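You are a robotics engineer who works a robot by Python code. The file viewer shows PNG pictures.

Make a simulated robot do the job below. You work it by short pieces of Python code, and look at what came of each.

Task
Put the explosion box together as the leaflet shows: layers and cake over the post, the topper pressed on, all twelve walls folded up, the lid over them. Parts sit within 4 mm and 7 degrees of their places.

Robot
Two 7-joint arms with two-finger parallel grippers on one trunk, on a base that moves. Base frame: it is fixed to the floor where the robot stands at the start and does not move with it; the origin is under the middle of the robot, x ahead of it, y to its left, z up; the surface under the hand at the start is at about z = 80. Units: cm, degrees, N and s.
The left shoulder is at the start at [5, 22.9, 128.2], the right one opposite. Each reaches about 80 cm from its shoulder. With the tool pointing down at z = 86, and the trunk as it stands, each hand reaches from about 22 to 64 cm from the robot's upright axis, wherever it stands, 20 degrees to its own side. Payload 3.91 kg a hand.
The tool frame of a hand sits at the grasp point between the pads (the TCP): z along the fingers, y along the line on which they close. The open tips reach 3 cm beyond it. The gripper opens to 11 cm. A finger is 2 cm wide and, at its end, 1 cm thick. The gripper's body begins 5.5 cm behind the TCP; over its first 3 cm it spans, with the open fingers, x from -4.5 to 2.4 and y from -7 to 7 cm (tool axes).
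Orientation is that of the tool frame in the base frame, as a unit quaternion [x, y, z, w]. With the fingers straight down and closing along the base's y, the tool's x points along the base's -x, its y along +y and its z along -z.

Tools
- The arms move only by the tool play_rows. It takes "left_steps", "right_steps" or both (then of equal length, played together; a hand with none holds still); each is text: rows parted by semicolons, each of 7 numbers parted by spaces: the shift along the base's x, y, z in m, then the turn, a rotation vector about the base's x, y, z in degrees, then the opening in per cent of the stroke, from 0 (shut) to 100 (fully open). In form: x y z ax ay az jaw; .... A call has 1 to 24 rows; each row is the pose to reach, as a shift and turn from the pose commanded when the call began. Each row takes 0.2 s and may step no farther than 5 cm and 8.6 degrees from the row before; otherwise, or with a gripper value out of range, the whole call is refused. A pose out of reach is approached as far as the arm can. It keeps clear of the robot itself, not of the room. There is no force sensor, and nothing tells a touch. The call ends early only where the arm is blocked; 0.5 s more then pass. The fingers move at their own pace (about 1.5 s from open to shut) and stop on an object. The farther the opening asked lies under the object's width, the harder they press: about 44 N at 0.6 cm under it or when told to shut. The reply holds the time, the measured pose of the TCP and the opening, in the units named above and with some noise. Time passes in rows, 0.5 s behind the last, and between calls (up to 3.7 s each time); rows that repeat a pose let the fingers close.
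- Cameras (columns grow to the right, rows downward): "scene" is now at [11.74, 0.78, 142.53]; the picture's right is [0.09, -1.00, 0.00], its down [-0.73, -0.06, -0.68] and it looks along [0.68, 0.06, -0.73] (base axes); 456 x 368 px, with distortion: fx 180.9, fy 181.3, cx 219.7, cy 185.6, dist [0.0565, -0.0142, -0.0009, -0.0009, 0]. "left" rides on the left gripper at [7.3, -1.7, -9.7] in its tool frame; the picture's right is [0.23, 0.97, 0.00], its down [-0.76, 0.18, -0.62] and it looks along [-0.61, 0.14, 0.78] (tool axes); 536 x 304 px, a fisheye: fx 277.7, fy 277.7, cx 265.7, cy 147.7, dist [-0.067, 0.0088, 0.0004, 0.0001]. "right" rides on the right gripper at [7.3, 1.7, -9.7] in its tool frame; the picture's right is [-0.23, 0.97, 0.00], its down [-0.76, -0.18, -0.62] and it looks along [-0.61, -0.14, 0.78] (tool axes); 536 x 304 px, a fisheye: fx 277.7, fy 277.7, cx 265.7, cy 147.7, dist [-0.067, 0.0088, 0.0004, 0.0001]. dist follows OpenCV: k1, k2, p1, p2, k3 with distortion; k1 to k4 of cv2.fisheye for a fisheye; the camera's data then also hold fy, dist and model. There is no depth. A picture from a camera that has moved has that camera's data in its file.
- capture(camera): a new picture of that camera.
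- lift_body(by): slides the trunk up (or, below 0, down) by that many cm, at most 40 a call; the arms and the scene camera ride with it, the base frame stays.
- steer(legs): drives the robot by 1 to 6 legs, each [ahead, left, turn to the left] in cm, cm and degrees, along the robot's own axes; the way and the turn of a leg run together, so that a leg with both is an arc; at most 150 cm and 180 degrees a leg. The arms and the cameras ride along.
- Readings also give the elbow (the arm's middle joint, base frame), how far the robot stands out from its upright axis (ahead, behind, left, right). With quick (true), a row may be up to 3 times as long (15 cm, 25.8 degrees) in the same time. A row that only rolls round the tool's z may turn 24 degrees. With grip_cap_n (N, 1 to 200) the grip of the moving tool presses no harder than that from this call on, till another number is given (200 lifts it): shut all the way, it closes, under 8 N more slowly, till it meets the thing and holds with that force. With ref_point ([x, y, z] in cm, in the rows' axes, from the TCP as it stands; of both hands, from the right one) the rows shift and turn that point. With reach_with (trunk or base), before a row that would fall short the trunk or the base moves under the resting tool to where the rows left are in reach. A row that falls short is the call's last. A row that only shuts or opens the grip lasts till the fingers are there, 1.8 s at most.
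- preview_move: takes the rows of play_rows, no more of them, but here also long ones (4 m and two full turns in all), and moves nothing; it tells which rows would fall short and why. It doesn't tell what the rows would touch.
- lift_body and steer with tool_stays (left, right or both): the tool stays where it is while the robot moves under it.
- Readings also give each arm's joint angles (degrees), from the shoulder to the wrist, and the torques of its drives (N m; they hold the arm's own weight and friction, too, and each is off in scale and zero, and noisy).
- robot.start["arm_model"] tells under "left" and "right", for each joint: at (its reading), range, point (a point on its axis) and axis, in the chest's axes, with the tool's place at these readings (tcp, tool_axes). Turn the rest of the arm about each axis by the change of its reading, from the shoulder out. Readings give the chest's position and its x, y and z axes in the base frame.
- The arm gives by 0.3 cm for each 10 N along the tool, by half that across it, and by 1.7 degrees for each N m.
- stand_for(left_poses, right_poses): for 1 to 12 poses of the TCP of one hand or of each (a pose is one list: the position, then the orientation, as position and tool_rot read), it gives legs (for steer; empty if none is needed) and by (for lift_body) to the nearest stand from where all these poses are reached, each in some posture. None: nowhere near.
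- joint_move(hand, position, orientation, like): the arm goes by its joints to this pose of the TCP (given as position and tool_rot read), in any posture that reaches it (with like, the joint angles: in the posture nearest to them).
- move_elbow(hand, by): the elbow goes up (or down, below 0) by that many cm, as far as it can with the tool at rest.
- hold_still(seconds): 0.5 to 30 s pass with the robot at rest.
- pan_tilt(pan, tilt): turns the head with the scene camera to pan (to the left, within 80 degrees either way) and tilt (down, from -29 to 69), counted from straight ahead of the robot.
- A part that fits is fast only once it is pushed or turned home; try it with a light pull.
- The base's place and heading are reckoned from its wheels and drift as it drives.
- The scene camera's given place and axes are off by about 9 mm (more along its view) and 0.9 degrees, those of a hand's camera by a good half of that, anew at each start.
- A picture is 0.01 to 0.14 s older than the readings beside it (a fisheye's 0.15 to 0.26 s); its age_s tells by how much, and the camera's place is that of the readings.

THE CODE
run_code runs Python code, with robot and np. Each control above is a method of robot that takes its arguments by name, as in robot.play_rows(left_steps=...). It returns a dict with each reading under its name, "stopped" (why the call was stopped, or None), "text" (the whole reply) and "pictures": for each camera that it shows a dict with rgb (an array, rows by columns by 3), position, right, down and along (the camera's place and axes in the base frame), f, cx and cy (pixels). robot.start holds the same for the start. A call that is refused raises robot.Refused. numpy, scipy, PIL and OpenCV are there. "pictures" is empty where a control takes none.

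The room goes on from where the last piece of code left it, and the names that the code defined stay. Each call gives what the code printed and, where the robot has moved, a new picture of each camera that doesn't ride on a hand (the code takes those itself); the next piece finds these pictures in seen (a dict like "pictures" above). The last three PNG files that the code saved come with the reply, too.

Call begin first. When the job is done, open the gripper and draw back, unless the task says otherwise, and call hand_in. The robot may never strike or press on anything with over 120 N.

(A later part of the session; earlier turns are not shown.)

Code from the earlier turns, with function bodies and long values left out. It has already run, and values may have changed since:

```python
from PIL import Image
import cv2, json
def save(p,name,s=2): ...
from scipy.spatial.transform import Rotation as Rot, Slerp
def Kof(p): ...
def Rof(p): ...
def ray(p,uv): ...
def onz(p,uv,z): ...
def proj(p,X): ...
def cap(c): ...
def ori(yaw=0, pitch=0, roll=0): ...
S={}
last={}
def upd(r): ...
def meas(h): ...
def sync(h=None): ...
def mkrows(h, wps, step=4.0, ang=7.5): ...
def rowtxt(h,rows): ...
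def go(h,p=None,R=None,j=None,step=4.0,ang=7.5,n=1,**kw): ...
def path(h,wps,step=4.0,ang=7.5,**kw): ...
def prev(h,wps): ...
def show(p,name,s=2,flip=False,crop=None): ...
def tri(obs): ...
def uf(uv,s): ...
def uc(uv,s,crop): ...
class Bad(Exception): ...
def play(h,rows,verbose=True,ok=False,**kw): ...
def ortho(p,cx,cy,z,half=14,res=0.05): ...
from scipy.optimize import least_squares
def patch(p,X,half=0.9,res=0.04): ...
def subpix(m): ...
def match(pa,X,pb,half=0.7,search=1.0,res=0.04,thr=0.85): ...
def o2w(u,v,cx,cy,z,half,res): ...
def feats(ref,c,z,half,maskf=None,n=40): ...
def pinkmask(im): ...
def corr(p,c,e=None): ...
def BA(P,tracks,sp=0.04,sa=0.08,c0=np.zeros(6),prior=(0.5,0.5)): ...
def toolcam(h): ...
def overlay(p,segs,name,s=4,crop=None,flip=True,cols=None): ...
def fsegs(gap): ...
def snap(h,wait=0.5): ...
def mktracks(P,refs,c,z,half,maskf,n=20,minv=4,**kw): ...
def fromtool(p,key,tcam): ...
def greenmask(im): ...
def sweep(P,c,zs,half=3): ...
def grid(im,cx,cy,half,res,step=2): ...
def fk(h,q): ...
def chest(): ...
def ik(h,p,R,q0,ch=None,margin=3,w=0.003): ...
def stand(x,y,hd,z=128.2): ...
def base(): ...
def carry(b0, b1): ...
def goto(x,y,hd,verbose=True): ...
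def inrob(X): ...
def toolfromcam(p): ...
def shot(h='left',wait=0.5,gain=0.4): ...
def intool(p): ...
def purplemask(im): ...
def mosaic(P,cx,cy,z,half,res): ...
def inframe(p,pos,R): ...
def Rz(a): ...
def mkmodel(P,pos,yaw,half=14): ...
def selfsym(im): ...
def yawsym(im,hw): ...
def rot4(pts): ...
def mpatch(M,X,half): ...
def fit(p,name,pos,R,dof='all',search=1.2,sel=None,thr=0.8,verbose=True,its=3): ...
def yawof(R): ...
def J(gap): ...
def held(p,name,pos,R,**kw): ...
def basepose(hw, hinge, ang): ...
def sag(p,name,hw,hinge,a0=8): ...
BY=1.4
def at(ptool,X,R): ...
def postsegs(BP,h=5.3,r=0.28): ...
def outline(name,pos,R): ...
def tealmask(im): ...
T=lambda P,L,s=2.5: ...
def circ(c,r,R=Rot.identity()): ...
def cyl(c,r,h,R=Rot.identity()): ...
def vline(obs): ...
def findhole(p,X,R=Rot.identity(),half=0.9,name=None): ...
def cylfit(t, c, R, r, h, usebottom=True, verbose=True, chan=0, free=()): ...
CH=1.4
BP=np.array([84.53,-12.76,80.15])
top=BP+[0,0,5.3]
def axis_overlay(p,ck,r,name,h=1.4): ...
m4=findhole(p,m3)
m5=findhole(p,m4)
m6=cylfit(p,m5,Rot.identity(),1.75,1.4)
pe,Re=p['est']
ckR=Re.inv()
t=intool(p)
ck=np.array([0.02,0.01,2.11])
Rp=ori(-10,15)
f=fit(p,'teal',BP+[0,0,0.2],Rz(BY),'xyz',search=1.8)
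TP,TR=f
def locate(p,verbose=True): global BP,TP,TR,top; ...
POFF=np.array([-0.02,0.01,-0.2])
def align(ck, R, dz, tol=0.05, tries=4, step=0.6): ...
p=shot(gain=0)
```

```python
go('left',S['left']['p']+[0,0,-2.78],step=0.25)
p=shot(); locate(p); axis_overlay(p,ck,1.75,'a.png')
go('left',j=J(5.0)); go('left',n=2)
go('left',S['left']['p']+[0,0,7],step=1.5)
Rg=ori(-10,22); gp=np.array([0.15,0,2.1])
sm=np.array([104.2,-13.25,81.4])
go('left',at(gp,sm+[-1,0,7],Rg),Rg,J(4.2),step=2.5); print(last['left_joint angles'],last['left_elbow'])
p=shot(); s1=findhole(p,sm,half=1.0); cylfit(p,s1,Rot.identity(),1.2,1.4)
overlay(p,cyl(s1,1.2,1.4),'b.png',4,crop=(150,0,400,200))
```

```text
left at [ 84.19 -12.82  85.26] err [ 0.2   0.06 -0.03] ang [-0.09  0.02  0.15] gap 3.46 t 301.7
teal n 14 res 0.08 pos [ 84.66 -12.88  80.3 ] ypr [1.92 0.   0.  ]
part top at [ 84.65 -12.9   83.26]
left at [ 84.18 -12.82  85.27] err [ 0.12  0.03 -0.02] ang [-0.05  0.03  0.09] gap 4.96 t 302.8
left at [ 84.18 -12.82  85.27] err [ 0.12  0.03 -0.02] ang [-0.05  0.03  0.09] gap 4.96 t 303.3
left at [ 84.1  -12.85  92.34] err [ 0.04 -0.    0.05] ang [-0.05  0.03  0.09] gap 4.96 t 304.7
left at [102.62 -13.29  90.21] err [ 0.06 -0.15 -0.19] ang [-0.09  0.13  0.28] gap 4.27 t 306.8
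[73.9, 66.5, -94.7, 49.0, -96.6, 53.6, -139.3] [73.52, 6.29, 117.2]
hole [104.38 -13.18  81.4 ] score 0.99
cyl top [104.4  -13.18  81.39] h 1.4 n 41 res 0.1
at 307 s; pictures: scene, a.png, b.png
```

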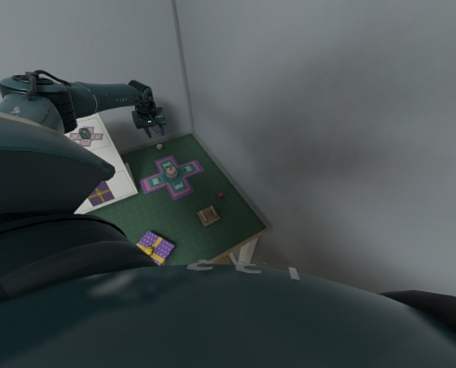

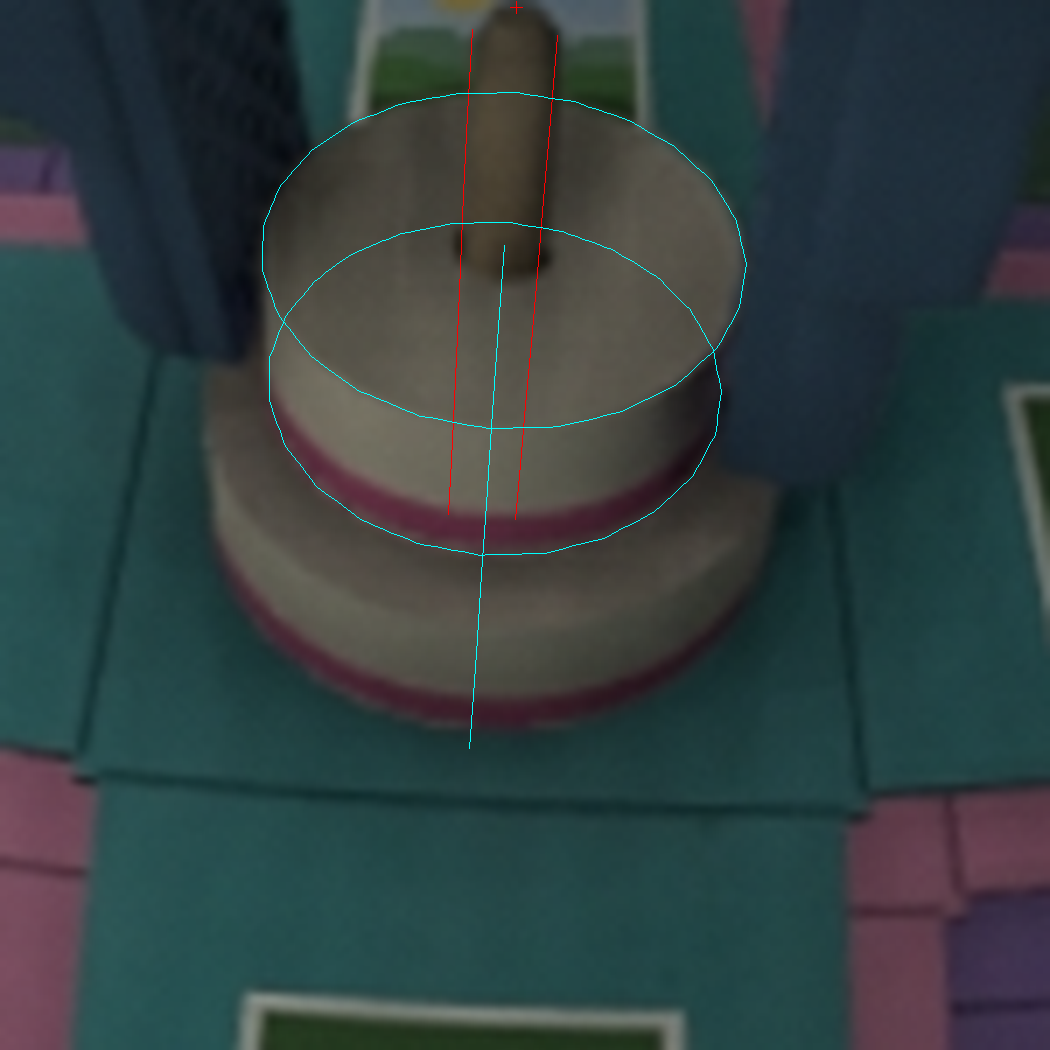

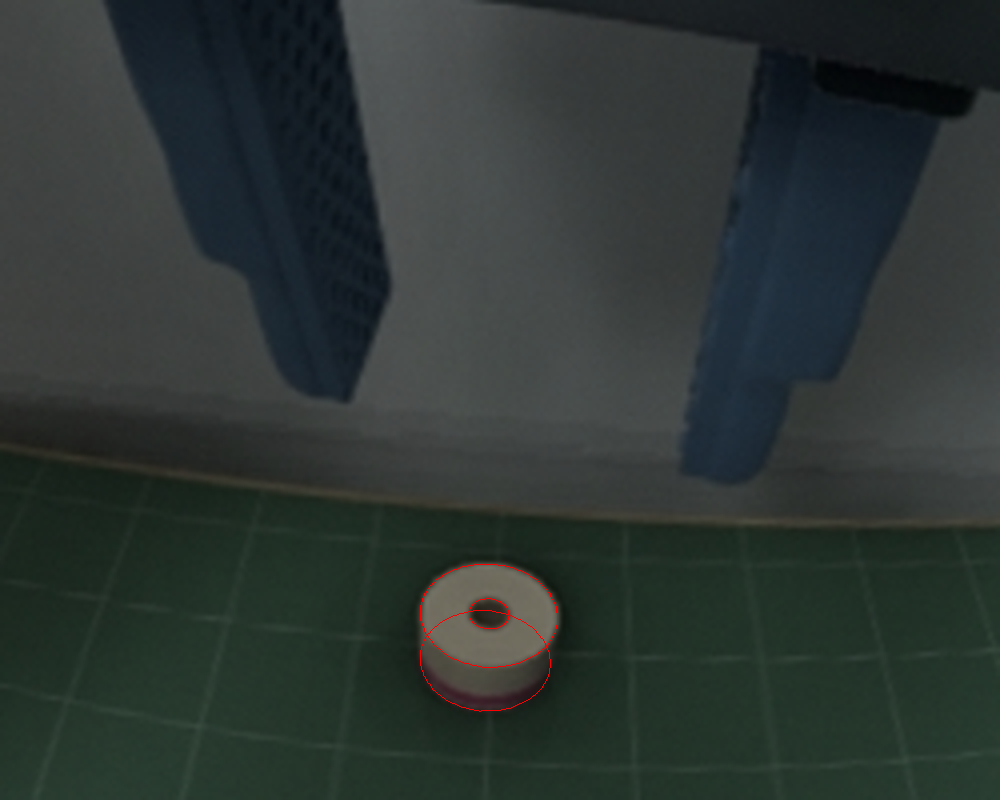

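```python
Rg=ori(-10,25)
prev('left',[(at(gp,[s1[0],s1[1],81.3],Rg),Rg)])
go('left',at(gp,s1+[0,0,2.2],Rg),Rg,step=2)
p=shot(); s2=findhole(p,s1); cylfit(p,s2,Rot.identity(),1.2,1.4)
s3=(s1+s2)/2
go('left',at(gp,[s3[0],s3[1],81.32],Rg),Rg,step=0.6); print(last['left_joint angles'])
p=shot(); s4=findhole(p,s3); cylfit(p,s4,Rot.identity(),1.2,1.4); pe,Re=p['est']; print('in tool',Re.inv().apply(s4-pe))
overlay(p,cyl(s4,1.2,1.4),'a.png',4,crop=(150,30,400,200))
```

```text
every row is in reach
left at [103.71 -12.87  85.68] err [0.07 0.18 0.11] ang [0.4  0.16 0.33] gap 4.27 t 308.4
hole [104.38 -13.09  81.4 ] score 0.99
cyl top [104.41 -13.11  81.39] h 1.4 n 42 res 0.1
left at [103.72 -13.03  83.38] err [ 0.08 -0.02  0.09] ang [-0.2   0.21 -0.15] gap 4.27 t 310.2
[63.6, 58.4, -93.3, 35.2, -91.7, 42.4, -144.5]
hole [104.3  -13.19  81.4 ] score 0.96
cyl top [104.36 -13.21  81.37] h 1.4 n 42 res 0.1
in tool [ 0.28 -0.08  2.06]
at 311 s; pictures: scene, a.png
```

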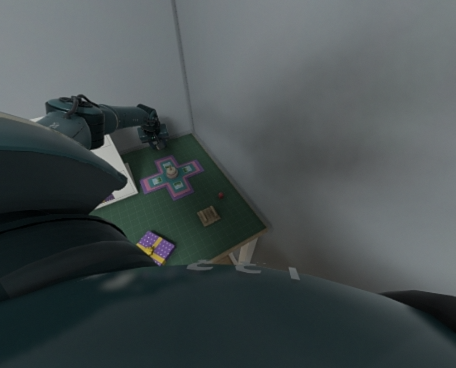

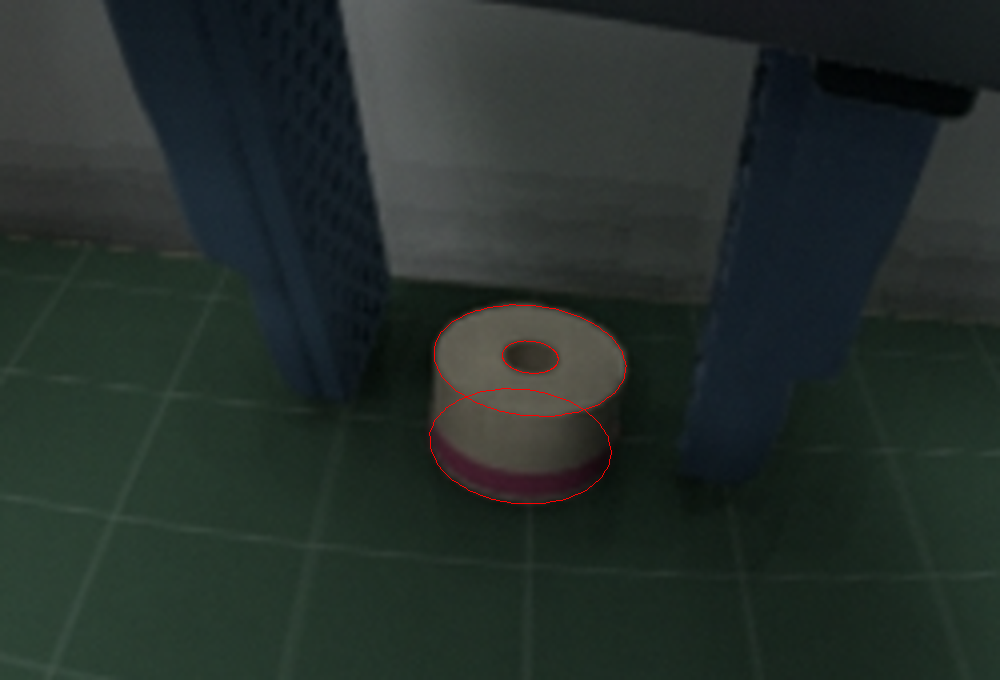

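```python
go('left',j=J(1.0),grip_cap_n=6); go('left',n=4)
p=shot(); s5=findhole(p,s4); s6=cylfit(p,s5,Rot.identity(),1.2,1.4); pe,Re=p['est']; ck=Re.inv().apply((s5+s6)/2-pe); ckR=Re.inv(); print('in tool',Re.inv().apply(s5-pe),Re.inv().apply(s6-pe))
go('left',S['left']['p']+[-1,0,10],step=1.5)
p=shot(); t=intool(p); findhole(t,ck,ckR); cylfit(t,ck,ckR,1.2,1.4)
Rp=Rg
p=align(ck,Rp,CH+3,tol=0.3,step=2.5); axis_overlay(p,ck,1.2,'a.png')
p=align(ck,Rp,CH+0.4); axis_overlay(p,ck,1.2,'b.png'); findhole(intool(p),ck,ckR)
```

```text
left at [103.73 -12.87  83.37] err [0.05 0.13 0.04] ang [-0.15  0.16 -0.09] gap 2.34 t 312.9
left at [103.73 -12.86  83.38] err [0.05 0.14 0.05] ang [-0.15  0.16 -0.09] gap 2.37 t 313.8
hole [104.41 -13.02  81.4 ] score 0.9
cyl top [104.48 -13.07  81.33] h 1.4 n 43 res 0.19
in tool [0.22 0.04 2.07] [0.18 0.   2.16]
left at [102.61 -13.02  93.34] err [-0.1  -0.05 -0.01] ang [-0.1   0.12 -0.04] gap 2.37 t 316.1
hole [0.22 0.05 2.11] score 0.92
cyl top [0.19 0.01 2.16] h 1.4 n 39 res 0.12
align err [ 0.1  -0.06  0.09]
part top at [ 84.6  -12.81  89.66]
align err [ 0.01  0.02 -0.1 ]
part top at [ 84.6  -12.82  87.21]
hole [0.18 0.04 2.12] score 0.82
at 321 s; pictures: scene, a.png, b.png
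```

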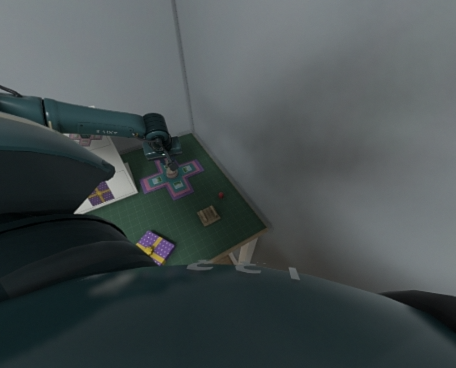

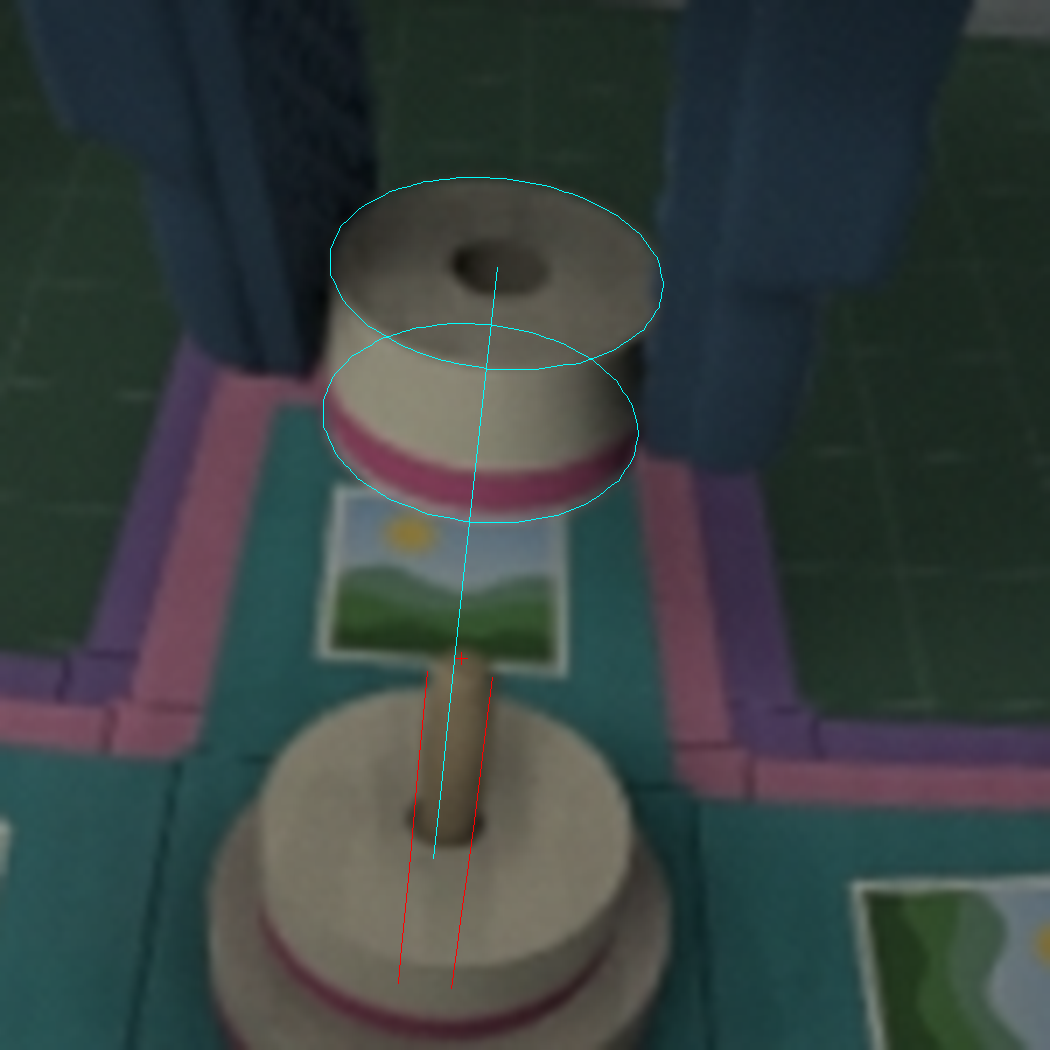

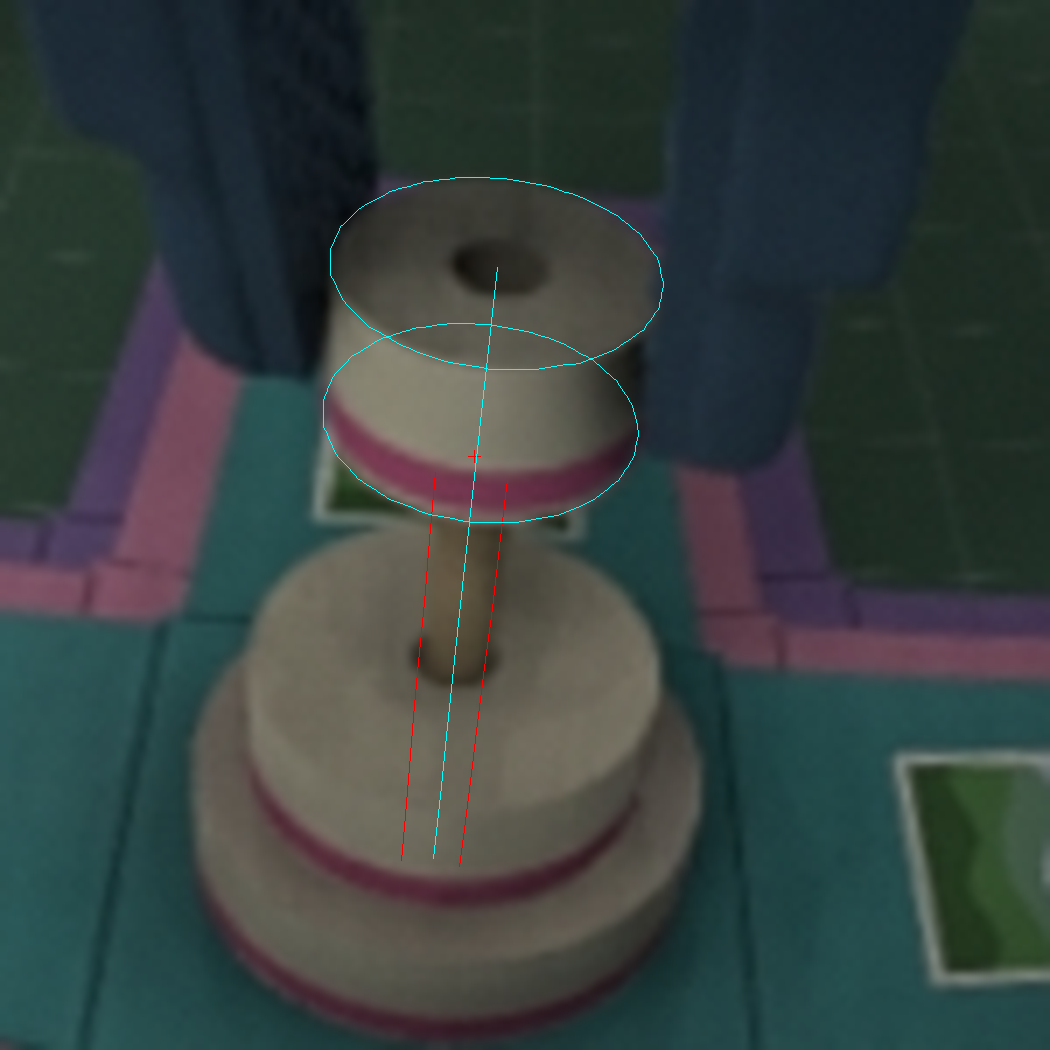

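```python
go('left',S['left']['p']+[0,0,-1.2],step=0.15)
p=shot(gain=0); locate(p); hh=findhole(intool(p),ck,ckR)
if np.linalg.norm(hh-ck)<0.1:
    go('left',S['left']['p']+[0,0,-1.35],step=0.2)
    p=shot(); locate(p)
axis_overlay(p,ck,1.2,'a.png')
```

```text
left at [ 83.97 -12.63  87.94] err [-0.03  0.13 -0.02] ang [-0.2   0.21 -0.15] gap 2.37 t 323.2
teal n 12 res 0.07 pos [ 84.77 -12.9   80.4 ] ypr [1.93 0.   0.  ]
hole [0.18 0.02 2.13] score 0.86
left at [ 83.9  -12.83  86.67] err [-0.1  -0.07  0.06] ang [-0.2   0.21 -0.15] gap 2.37 t 325.4
teal n 12 res 0.07 pos [ 84.76 -12.84  80.32] ypr [1.83 0.   0.  ]
part top at [ 84.63 -12.9   84.62]
at 326 s; pictures: scene, a.png
```

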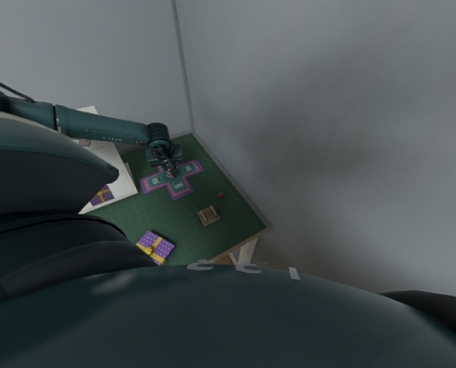

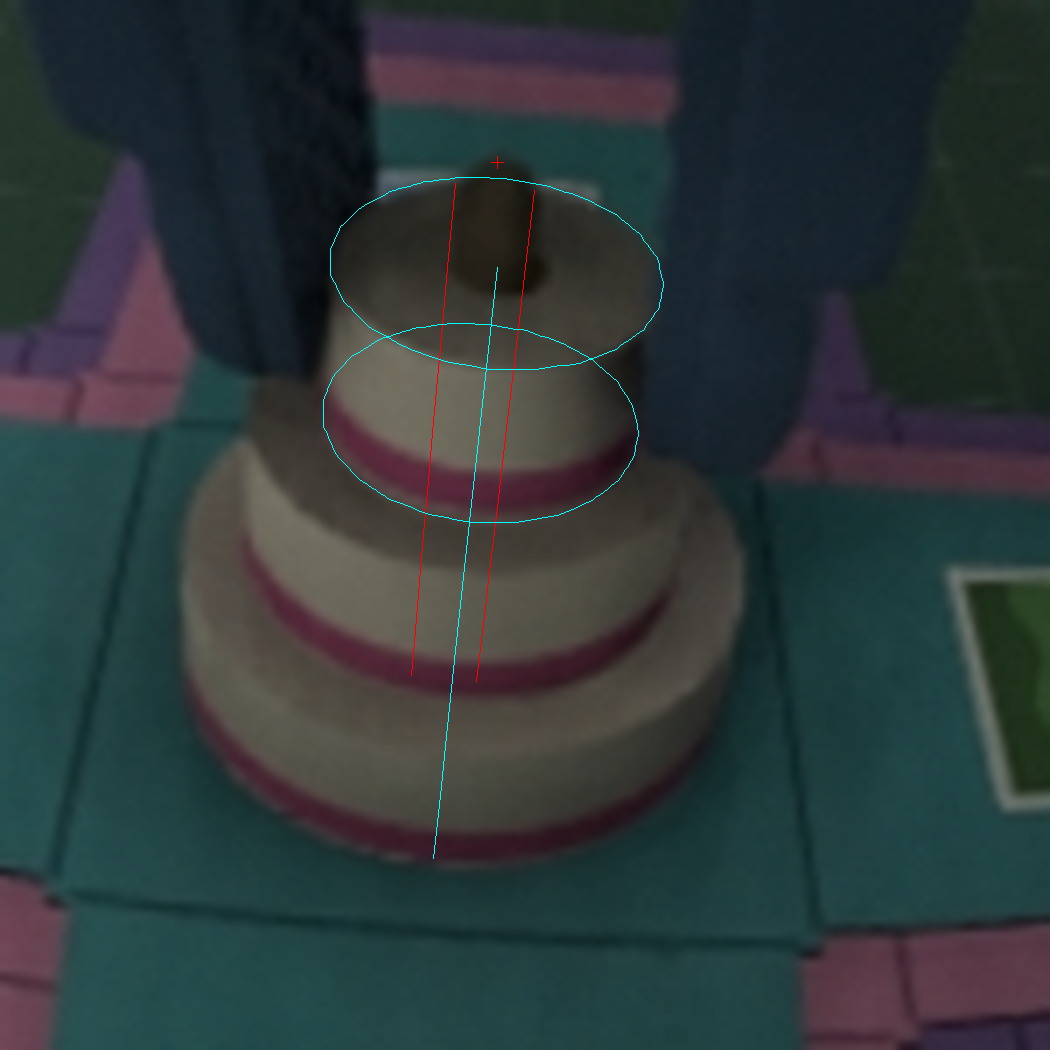

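```python
go('left',j=J(4.0)); go('left',n=2)
go('left',S['left']['p']+[0,0,7],step=1.5)
PR=[]
for pos,R in [([66,-22,93],ori(-10,5)),([62.5,-23,87],ori(-20,25)),([65,-23,87],ori(-60,15)),([64.5,-25,86.5],ori(10,0))]:
    go('left',pos,R,J(5)); PR.append(shot()); print(last['left_joint angles'])
ch=np.array([65.1,-25,81.2]); ims=[]
for p in PR:
    u=proj(p,ch)[0].astype(int); u=np.clip(u,50,[486,254]); c=(u[0]-50,u[1]-50,u[0]+50,u[1]+50); print(c); ims.append(np.array(overlay(p,[],None,7,crop=c)))
Image.fromarray(np.vstack([np.hstack(ims[:2]),np.hstack(ims[2:])])).save('a.png')
```

```text
left at [ 83.96 -12.67  86.59] err [-0.01  0.11 -0.02] ang [-0.13  0.13 -0.07] gap 3.95 t 326.7
left at [ 83.95 -12.68  86.59] err [-0.02  0.1  -0.02] ang [-0.13  0.13 -0.07] gap 3.95 t 327.2
left at [ 83.78 -12.71  93.61] err [-0.19  0.07 -0.  ] ang [-0.13  0.13 -0.07] gap 3.95 t 328.6
left at [ 65.92 -22.17  93.05] err [-0.08 -0.17  0.05] ang [ 0.17 -0.19  0.36] gap 4.96 t 330.4
[83.4, 66.5, -99.5, 116.0, -104.3, 78.7, -75.8]
left at [ 62.31 -22.95  86.78] err [-0.19  0.05 -0.22] ang [ 0.24 -0.04 -0.24] gap 4.96 t 331.9
[75.0, 56.1, -108.1, 122.6, -137.5, 81.4, -59.8]
left at [ 65.15 -22.75  86.97] err [ 0.15  0.25 -0.03] ang [-0.29 -0.08  0.09] gap 4.96 t 334.6
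[81.3, 67.0, -112.1, 118.5, -123.8, 58.4, -114.3]
left at [ 64.43 -24.83  86.34] err [-0.07  0.17 -0.16] ang [ 0.11  0.01 -0.02] gap 4.96 t 337.6
[78.5, 58.1, -104.1, 105.7, -102.9, 69.0, -57.2]
(np.int64(182), np.int64(0), np.int64(282), np.int64(100))
(np.int64(199), np.int64(32), np.int64(299), np.int64(132))
(np.int64(198), np.int64(31), np.int64(298), np.int64(131))
(np.int64(209), np.int64(45), np.int64(309), np.int64(145))
at 338 s; pictures: scene, a.png
```

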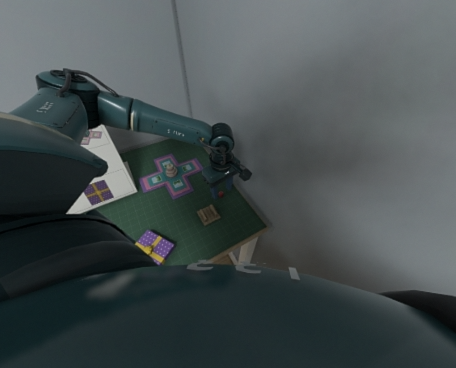

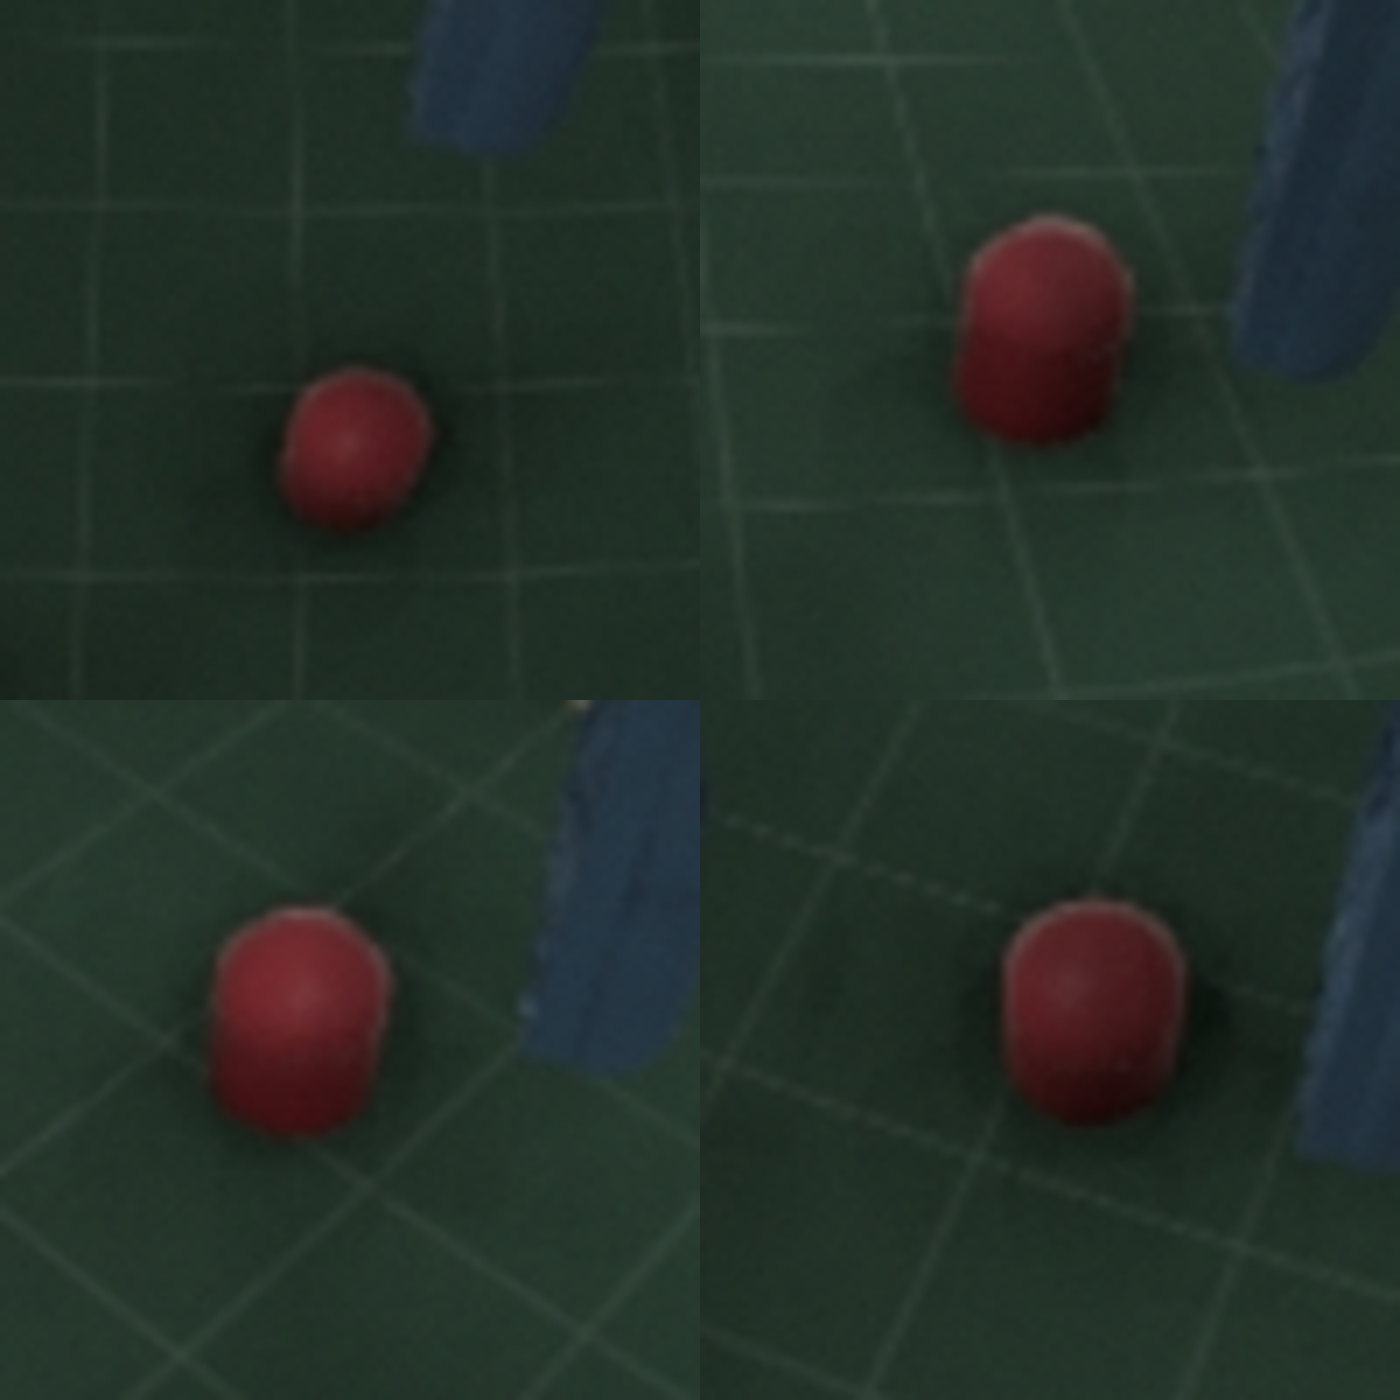

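```python
def redsil(p,X,half=40):
    u=proj(p,X)[0].astype(int); x0,y0=max(u[0]-half,0),max(u[1]-half,0)
    a=p['rgb'][y0:u[1]+half,x0:u[0]+half].astype(np.float32); k=8
    d=cv2.resize(a[...,0]-0.5*(a[...,1]+a[...,2]),None,fx=k,fy=k,interpolation=cv2.INTER_CUBIC)
    # local half-level threshold
    hi=cv2.dilate(d,np.ones((25,25))); lo=cv2.erode(d,np.ones((25,25))); m=((d>(hi+lo)/2)&(hi>18))|(lo>14)
    m=cv2.morphologyEx(m.astype(np.uint8),cv2.MORPH_CLOSE,np.ones((15,15),np.uint8))
    cn,_=cv2.findContours(m,cv2.RETR_EXTERNAL,cv2.CHAIN_APPROX_NONE); c=max(cn,key=cv2.contourArea).reshape(-1,2)
    return (c+0.5)/k-0.5+[x0,y0]
AN=np.linspace(0,2*np.pi,24,endpoint=False); DIRS=np.c_[np.cos(AN),np.sin(AN)]
def topperpts(c,r,h1,h2,R=Rot.identity()):
    a=np.linspace(0,2*np.pi,60,endpoint=False); prof=[(r,0),(r,h1)]+[(r*np.cos(t),h1+h2*np.sin(t)) for t in np.linspace(0.15,np.pi/2,10)]
    return np.array(c)+R.apply(np.vstack([np.c_[rr*np.cos(a),rr*np.sin(a),np.full(60,z)] for rr,z in prof]))
sils=[(redsil(p,ch)@DIRS.T).max(0) for p in PR]
def f(x): return np.concatenate([(proj(p,topperpts(x[:3],*x[3:6]))@DIRS.T).max(0)-s for p,s in zip(PR,sils)])
so=least_squares(f,[65.1,-25,80,0.8,1.5,0.6]); print(so.x,np.abs(so.fun).mean())
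for p,s in zip(PR,sils):
    s2=least_squares(lambda x:(proj(p,topperpts([x[0],x[1],so.x[2]],*so.x[3:6]))@DIRS.T).max(0)-s,so.x[:2]); print(s2.x,np.abs(s2.fun).mean())
TPP=so.x
```

```text
[ 65.8  -25.21  79.93   0.8    1.16   0.77] 0.238299550798722
[ 65.75 -25.19] 0.1406188719516804
[ 65.78 -25.2 ] 0.11338755885840142
[ 65.82 -25.23] 0.11712492231882198
[ 65.82 -25.22] 0.11922675549175639
at 338 s; pictures: none, as the robot has not moved
```

```python
def topperfit(p,c,R=Rot.identity(),free=3,use=None):
    s=(redsil(p,np.array(c)+R.apply([0,0,1]))@DIRS.T).max(0); w=np.ones(24) if use is None else use
    un=lambda x: np.array(c)+R.apply(np.r_[x,0][:3] if free==2 else x)
    so=least_squares(lambda x:w*((proj(p,topperpts(un(x),*TPP[3:6],R))@DIRS.T).max(0)-s),np.zeros(free),loss='soft_l1',f_scale=0.3)
    print('topper',un(so.x),'res',np.abs(so.fun).mean().round(2)); return un(so.x)
Rg=ori(-15,0); c0=TPP[:3].copy(); c0[2]=79.97; gp=np.array([0,0,3.3])
go('left',at(gp,c0+[0,0,2.6],Rg),Rg,J(3.4)); go('left',n=2)
p=shot(); c1=topperfit(p,c0,free=2)
go('left',at(gp,c1,Rg),Rg,step=0.6)
p=shot(); c2=topperfit(p,c1,free=2); pe,Re=p['est']; print(Re.inv().apply(c2-pe))
show(p,'a.png',6,True,crop=(170,40,350,180))
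go('left',j=0,grip_cap_n=12); go('left',n=4)
p=shot(); c3=topperfit(p,c2,free=2); pe,Re=p['est']; tk=Re.inv().apply(c3-pe); tkR=Re.inv(); print(tk)
go('left',S['left']['p']+[0,0,8],step=1.5,grip_cap_n=30)
p=shot(); t=intool(p); topperfit(t,tk,tkR,2); topperfit(t,tk,tkR,3)
overlay(t,[circ(tk,0.8,tkR),circ(tk+tkR.apply([0,0,1.16]),0.8,tkR)],'b.png',6,crop=(170,40,350,180))
```

```text
left at [ 65.81 -25.24  85.69] err [ 0.01 -0.03 -0.18] ang [ 0.13  0.1  -0.06] gap 3.37 t 339.3
left at [ 65.82 -25.24  85.72] err [ 0.02 -0.03 -0.15] ang [0.01 0.11 0.07] gap 3.37 t 339.7
topper [ 65.8  -25.31  79.97] res 0.16
left at [ 65.81 -25.05  83.12] err [ 0.01  0.26 -0.15] ang [ 0.11 -0.01  0.18] gap 3.37 t 341.6
topper [ 65.71 -25.16  79.97] res 0.25
[ 0.07 -0.    3.2 ]
left at [ 65.79 -25.1   83.14] err [-0.    0.15 -0.08] ang [ 0.01 -0.    0.2 ] gap 1.56 t 343.7
left at [ 65.79 -25.09  83.14] err [-0.    0.16 -0.08] ang [ 0.01 -0.    0.2 ] gap 1.55 t 344.6
topper [ 65.71 -25.11  79.97] res 0.9
[0.09 0.07 3.19]
left at [ 65.73 -25.19  91.26] err [-0.05  0.03  0.07] ang [-0.   -0.11  0.03] gap 1.52 t 346.8
topper [0.1  0.03 3.19] res 0.77
topper [-0.11  0.09  3.57] res 0.46
at 347 s; pictures: scene, a.png, b.png
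```

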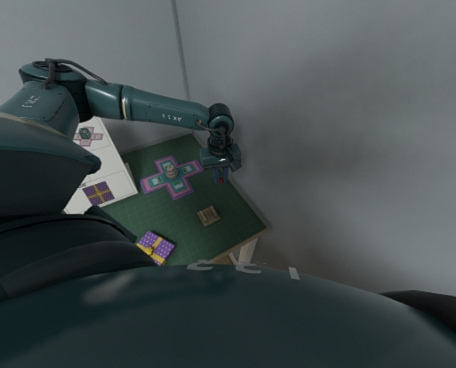

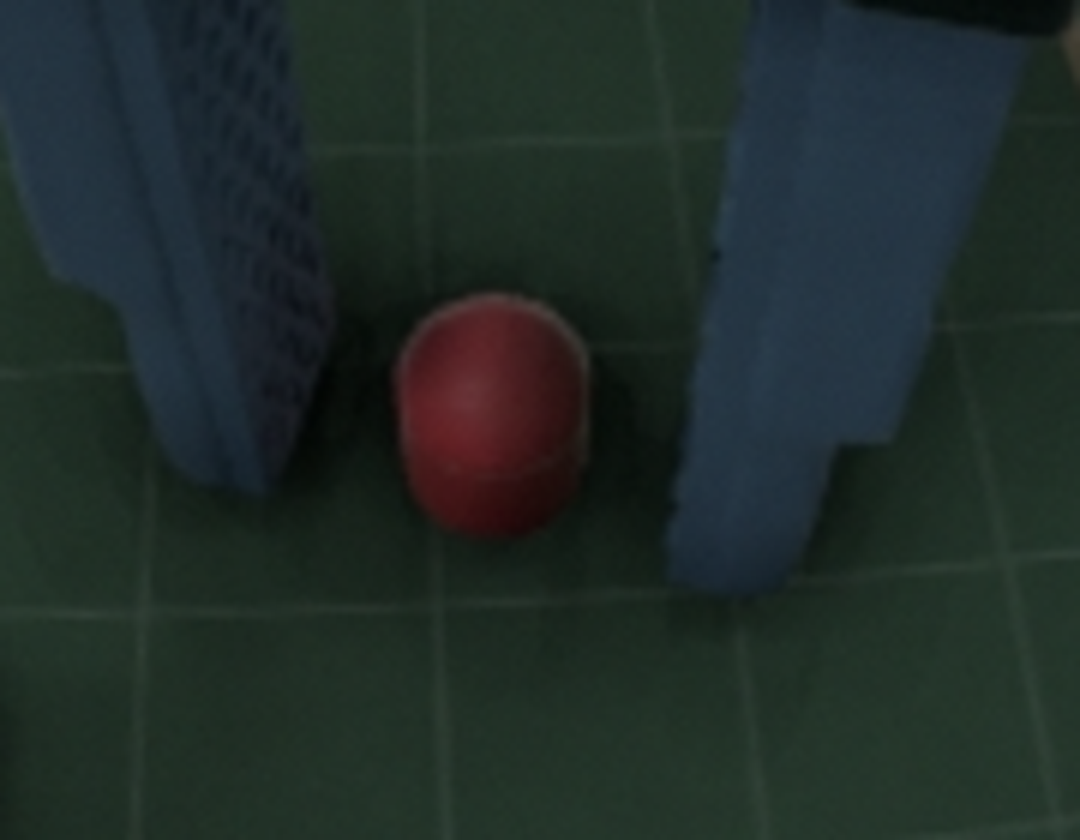

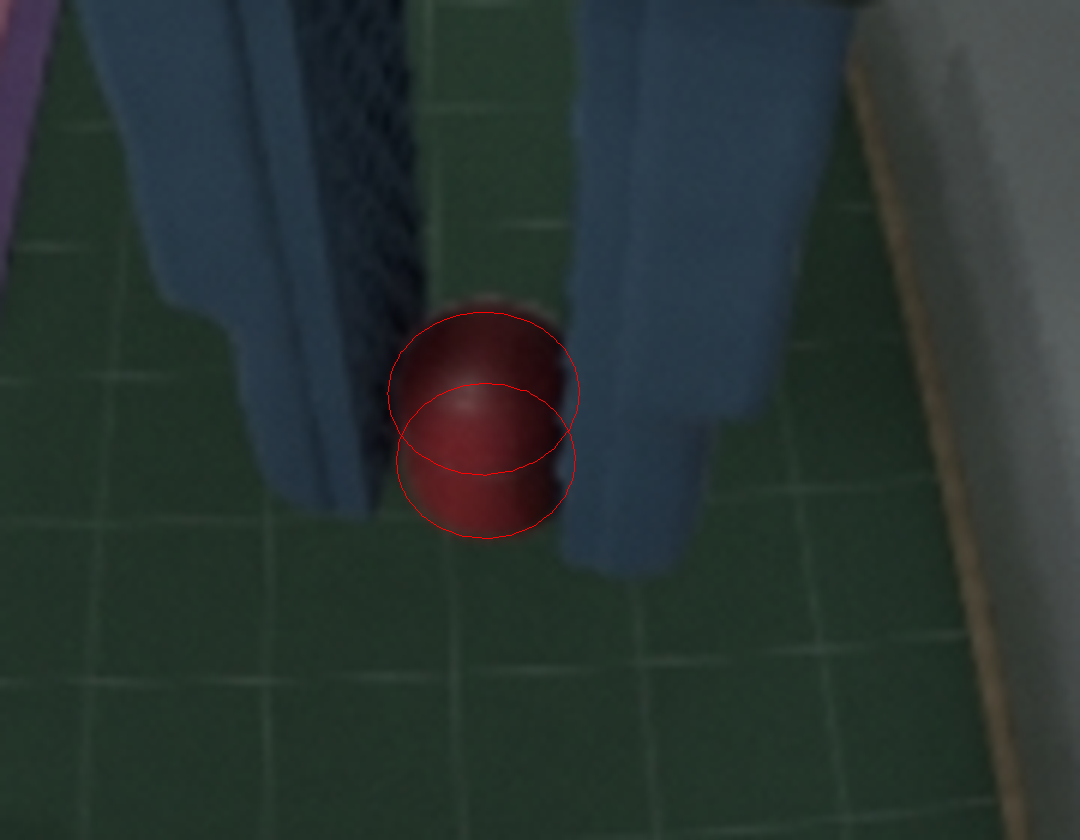

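```python
tk=np.array([0.07,0.01,3.22]); Rp=ori(-5,0)
go('left',[72,-19,95],Rp,step=3)
p=align(tk,Rp,3,tol=0.3,step=2.5)
def ax2(p,name):
    pe,Re=p['est']; c=pe+Re.apply(tk); print('topper bottom',c,'post top',top)
    overlay(p,postsegs(BP,5.2)+[[c,c-[0,0,4]],circ(c,0.8)],name,7,crop=(190,0,340,150),cols=['red']*3+['cyan']*3)
ax2(p,'a.png')
p=align(tk,Rp,0.4,tol=0.04); ax2(p,'b.png')
```

```text
left at [ 71.9  -19.07  95.15] err [-0.1  -0.07  0.15] ang [-0.23 -0.1  -0.27] gap 1.52 t 349.0
align err [-0.06  0.34  0.02]
align err [ 0.04 -0.06  0.01]
topper bottom [ 84.71 -12.69  88.38] post top [ 84.75 -12.75  85.38]
align err [-0.11  0.15 -0.16]
align err [-0.    0.01 -0.06]
topper bottom [ 84.72 -12.77  85.72] post top [ 84.72 -12.76  85.26]
at 355 s; pictures: scene, a.png, b.png
```

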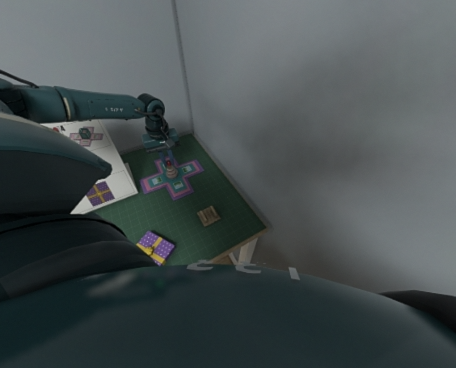

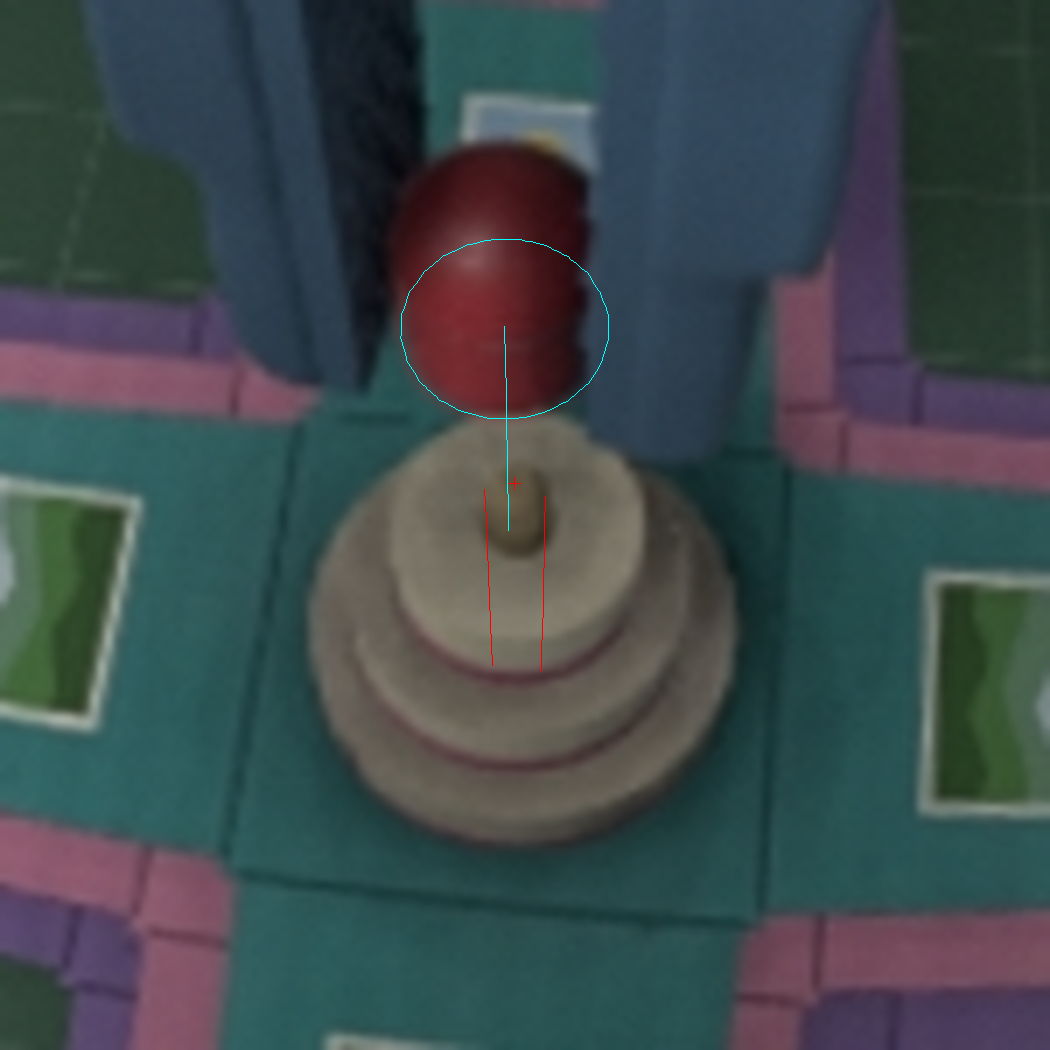

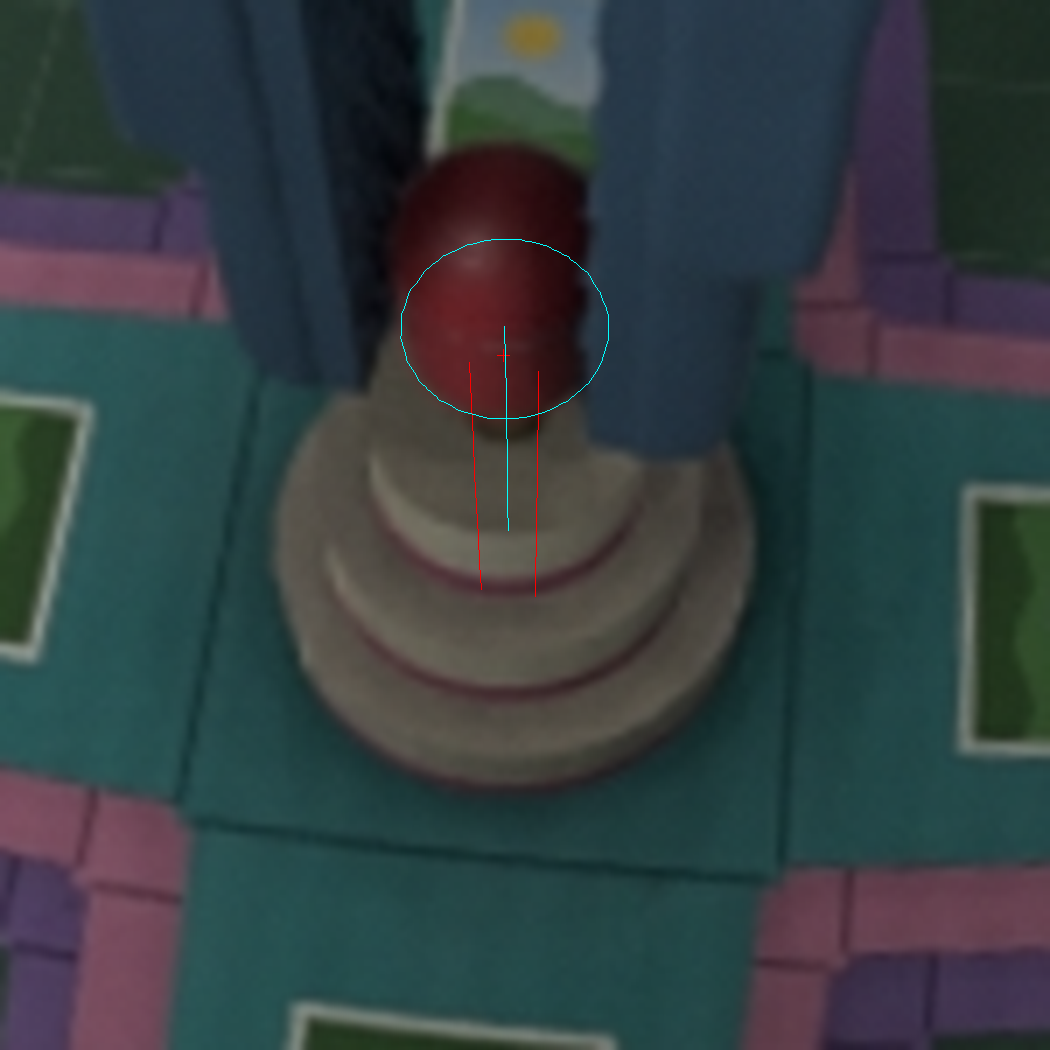

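```python
z0=S['left']['p'][2]
def steplog(dz):
    go('left',S['left']['p']+[0,0,dz],step=0.12,verbose=False)
    p=shot(gain=0); locate(p,False); pe,Re=p['est']; c=pe+Re.apply(tk)
    print('cmd',round(S['left']['p'][2]-z0,2),'rel to teal',c-TP,'est',pe,'tq',last['left_joint torques'],last['left_finger_gap']); return p
for i in range(5): p=steplog(-0.25)
ax2(p,'a.png')
```

```text
cmd -0.25 rel to teal [-0.02 -0.02  5.21] est [ 84.76 -12.76  88.73] tq [9.3, 1.78, 6.79, 0.12, 0.08, 0.22, 0.03] 1.52
cmd -0.5 rel to teal [-0.1   0.06  4.97] est [ 84.7  -12.71  88.44] tq [9.31, 2.0, 6.63, -0.02, 0.08, 0.23, 0.03] 1.52
cmd -0.75 rel to teal [-0.05  0.03  4.76] est [ 84.79 -12.76  88.24] tq [9.22, 2.07, 6.58, -0.03, 0.11, 0.22, 0.04] 1.52
cmd -1.0 rel to teal [-0.05  0.01  4.42] est [ 84.74 -12.76  87.96] tq [9.09, 1.82, 6.74, 0.18, 0.1, 0.24, 0.03] 1.52
cmd -1.25 rel to teal [-0.06 -0.01  4.2 ] est [ 84.78 -12.77  87.67] tq [7.82, 2.22, 5.54, 0.34, 0.26, 0.49, 0.01] 1.52
topper bottom [ 84.71 -12.77  84.45] post top [ 84.75 -12.75  85.25]
at 362 s; pictures: scene, a.png
```

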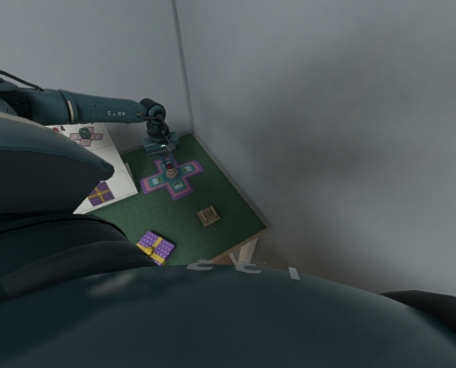

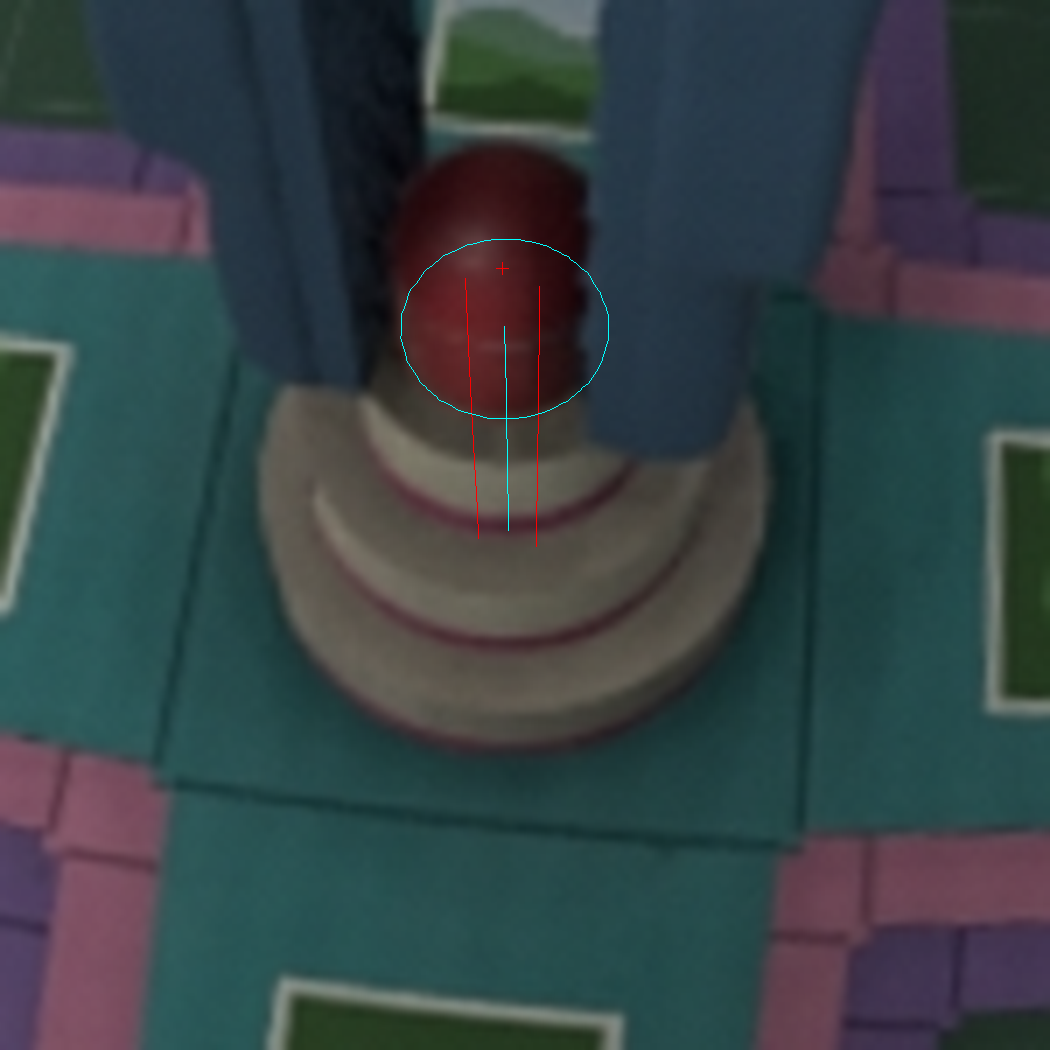

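```python
for i in range(3): p=steplog(-0.15)
ax2(p,'a.png')
```

```text
cmd -1.4 rel to teal [-0.06 -0.02  4.21] est [ 84.79 -12.8   87.65] tq [7.8, 1.8, 5.43, -0.13, -0.03, -0.02, 0.04] 1.52
cmd -1.55 rel to teal [-0.06 -0.02  4.21] est [ 84.77 -12.76  87.61] tq [6.45, 0.93, 4.24, 0.25, 0.2, 0.09, 0.04] 1.52
cmd -1.7 rel to teal [-0.06 -0.02  4.21] est [ 84.77 -12.76  87.56] tq [5.93, 0.65, 3.77, 0.37, 0.19, 0.0, 0.04] 1.52
topper bottom [ 84.7  -12.75  84.34] post top [ 84.74 -12.72  85.13]
at 365 s; pictures: scene, a.png
```

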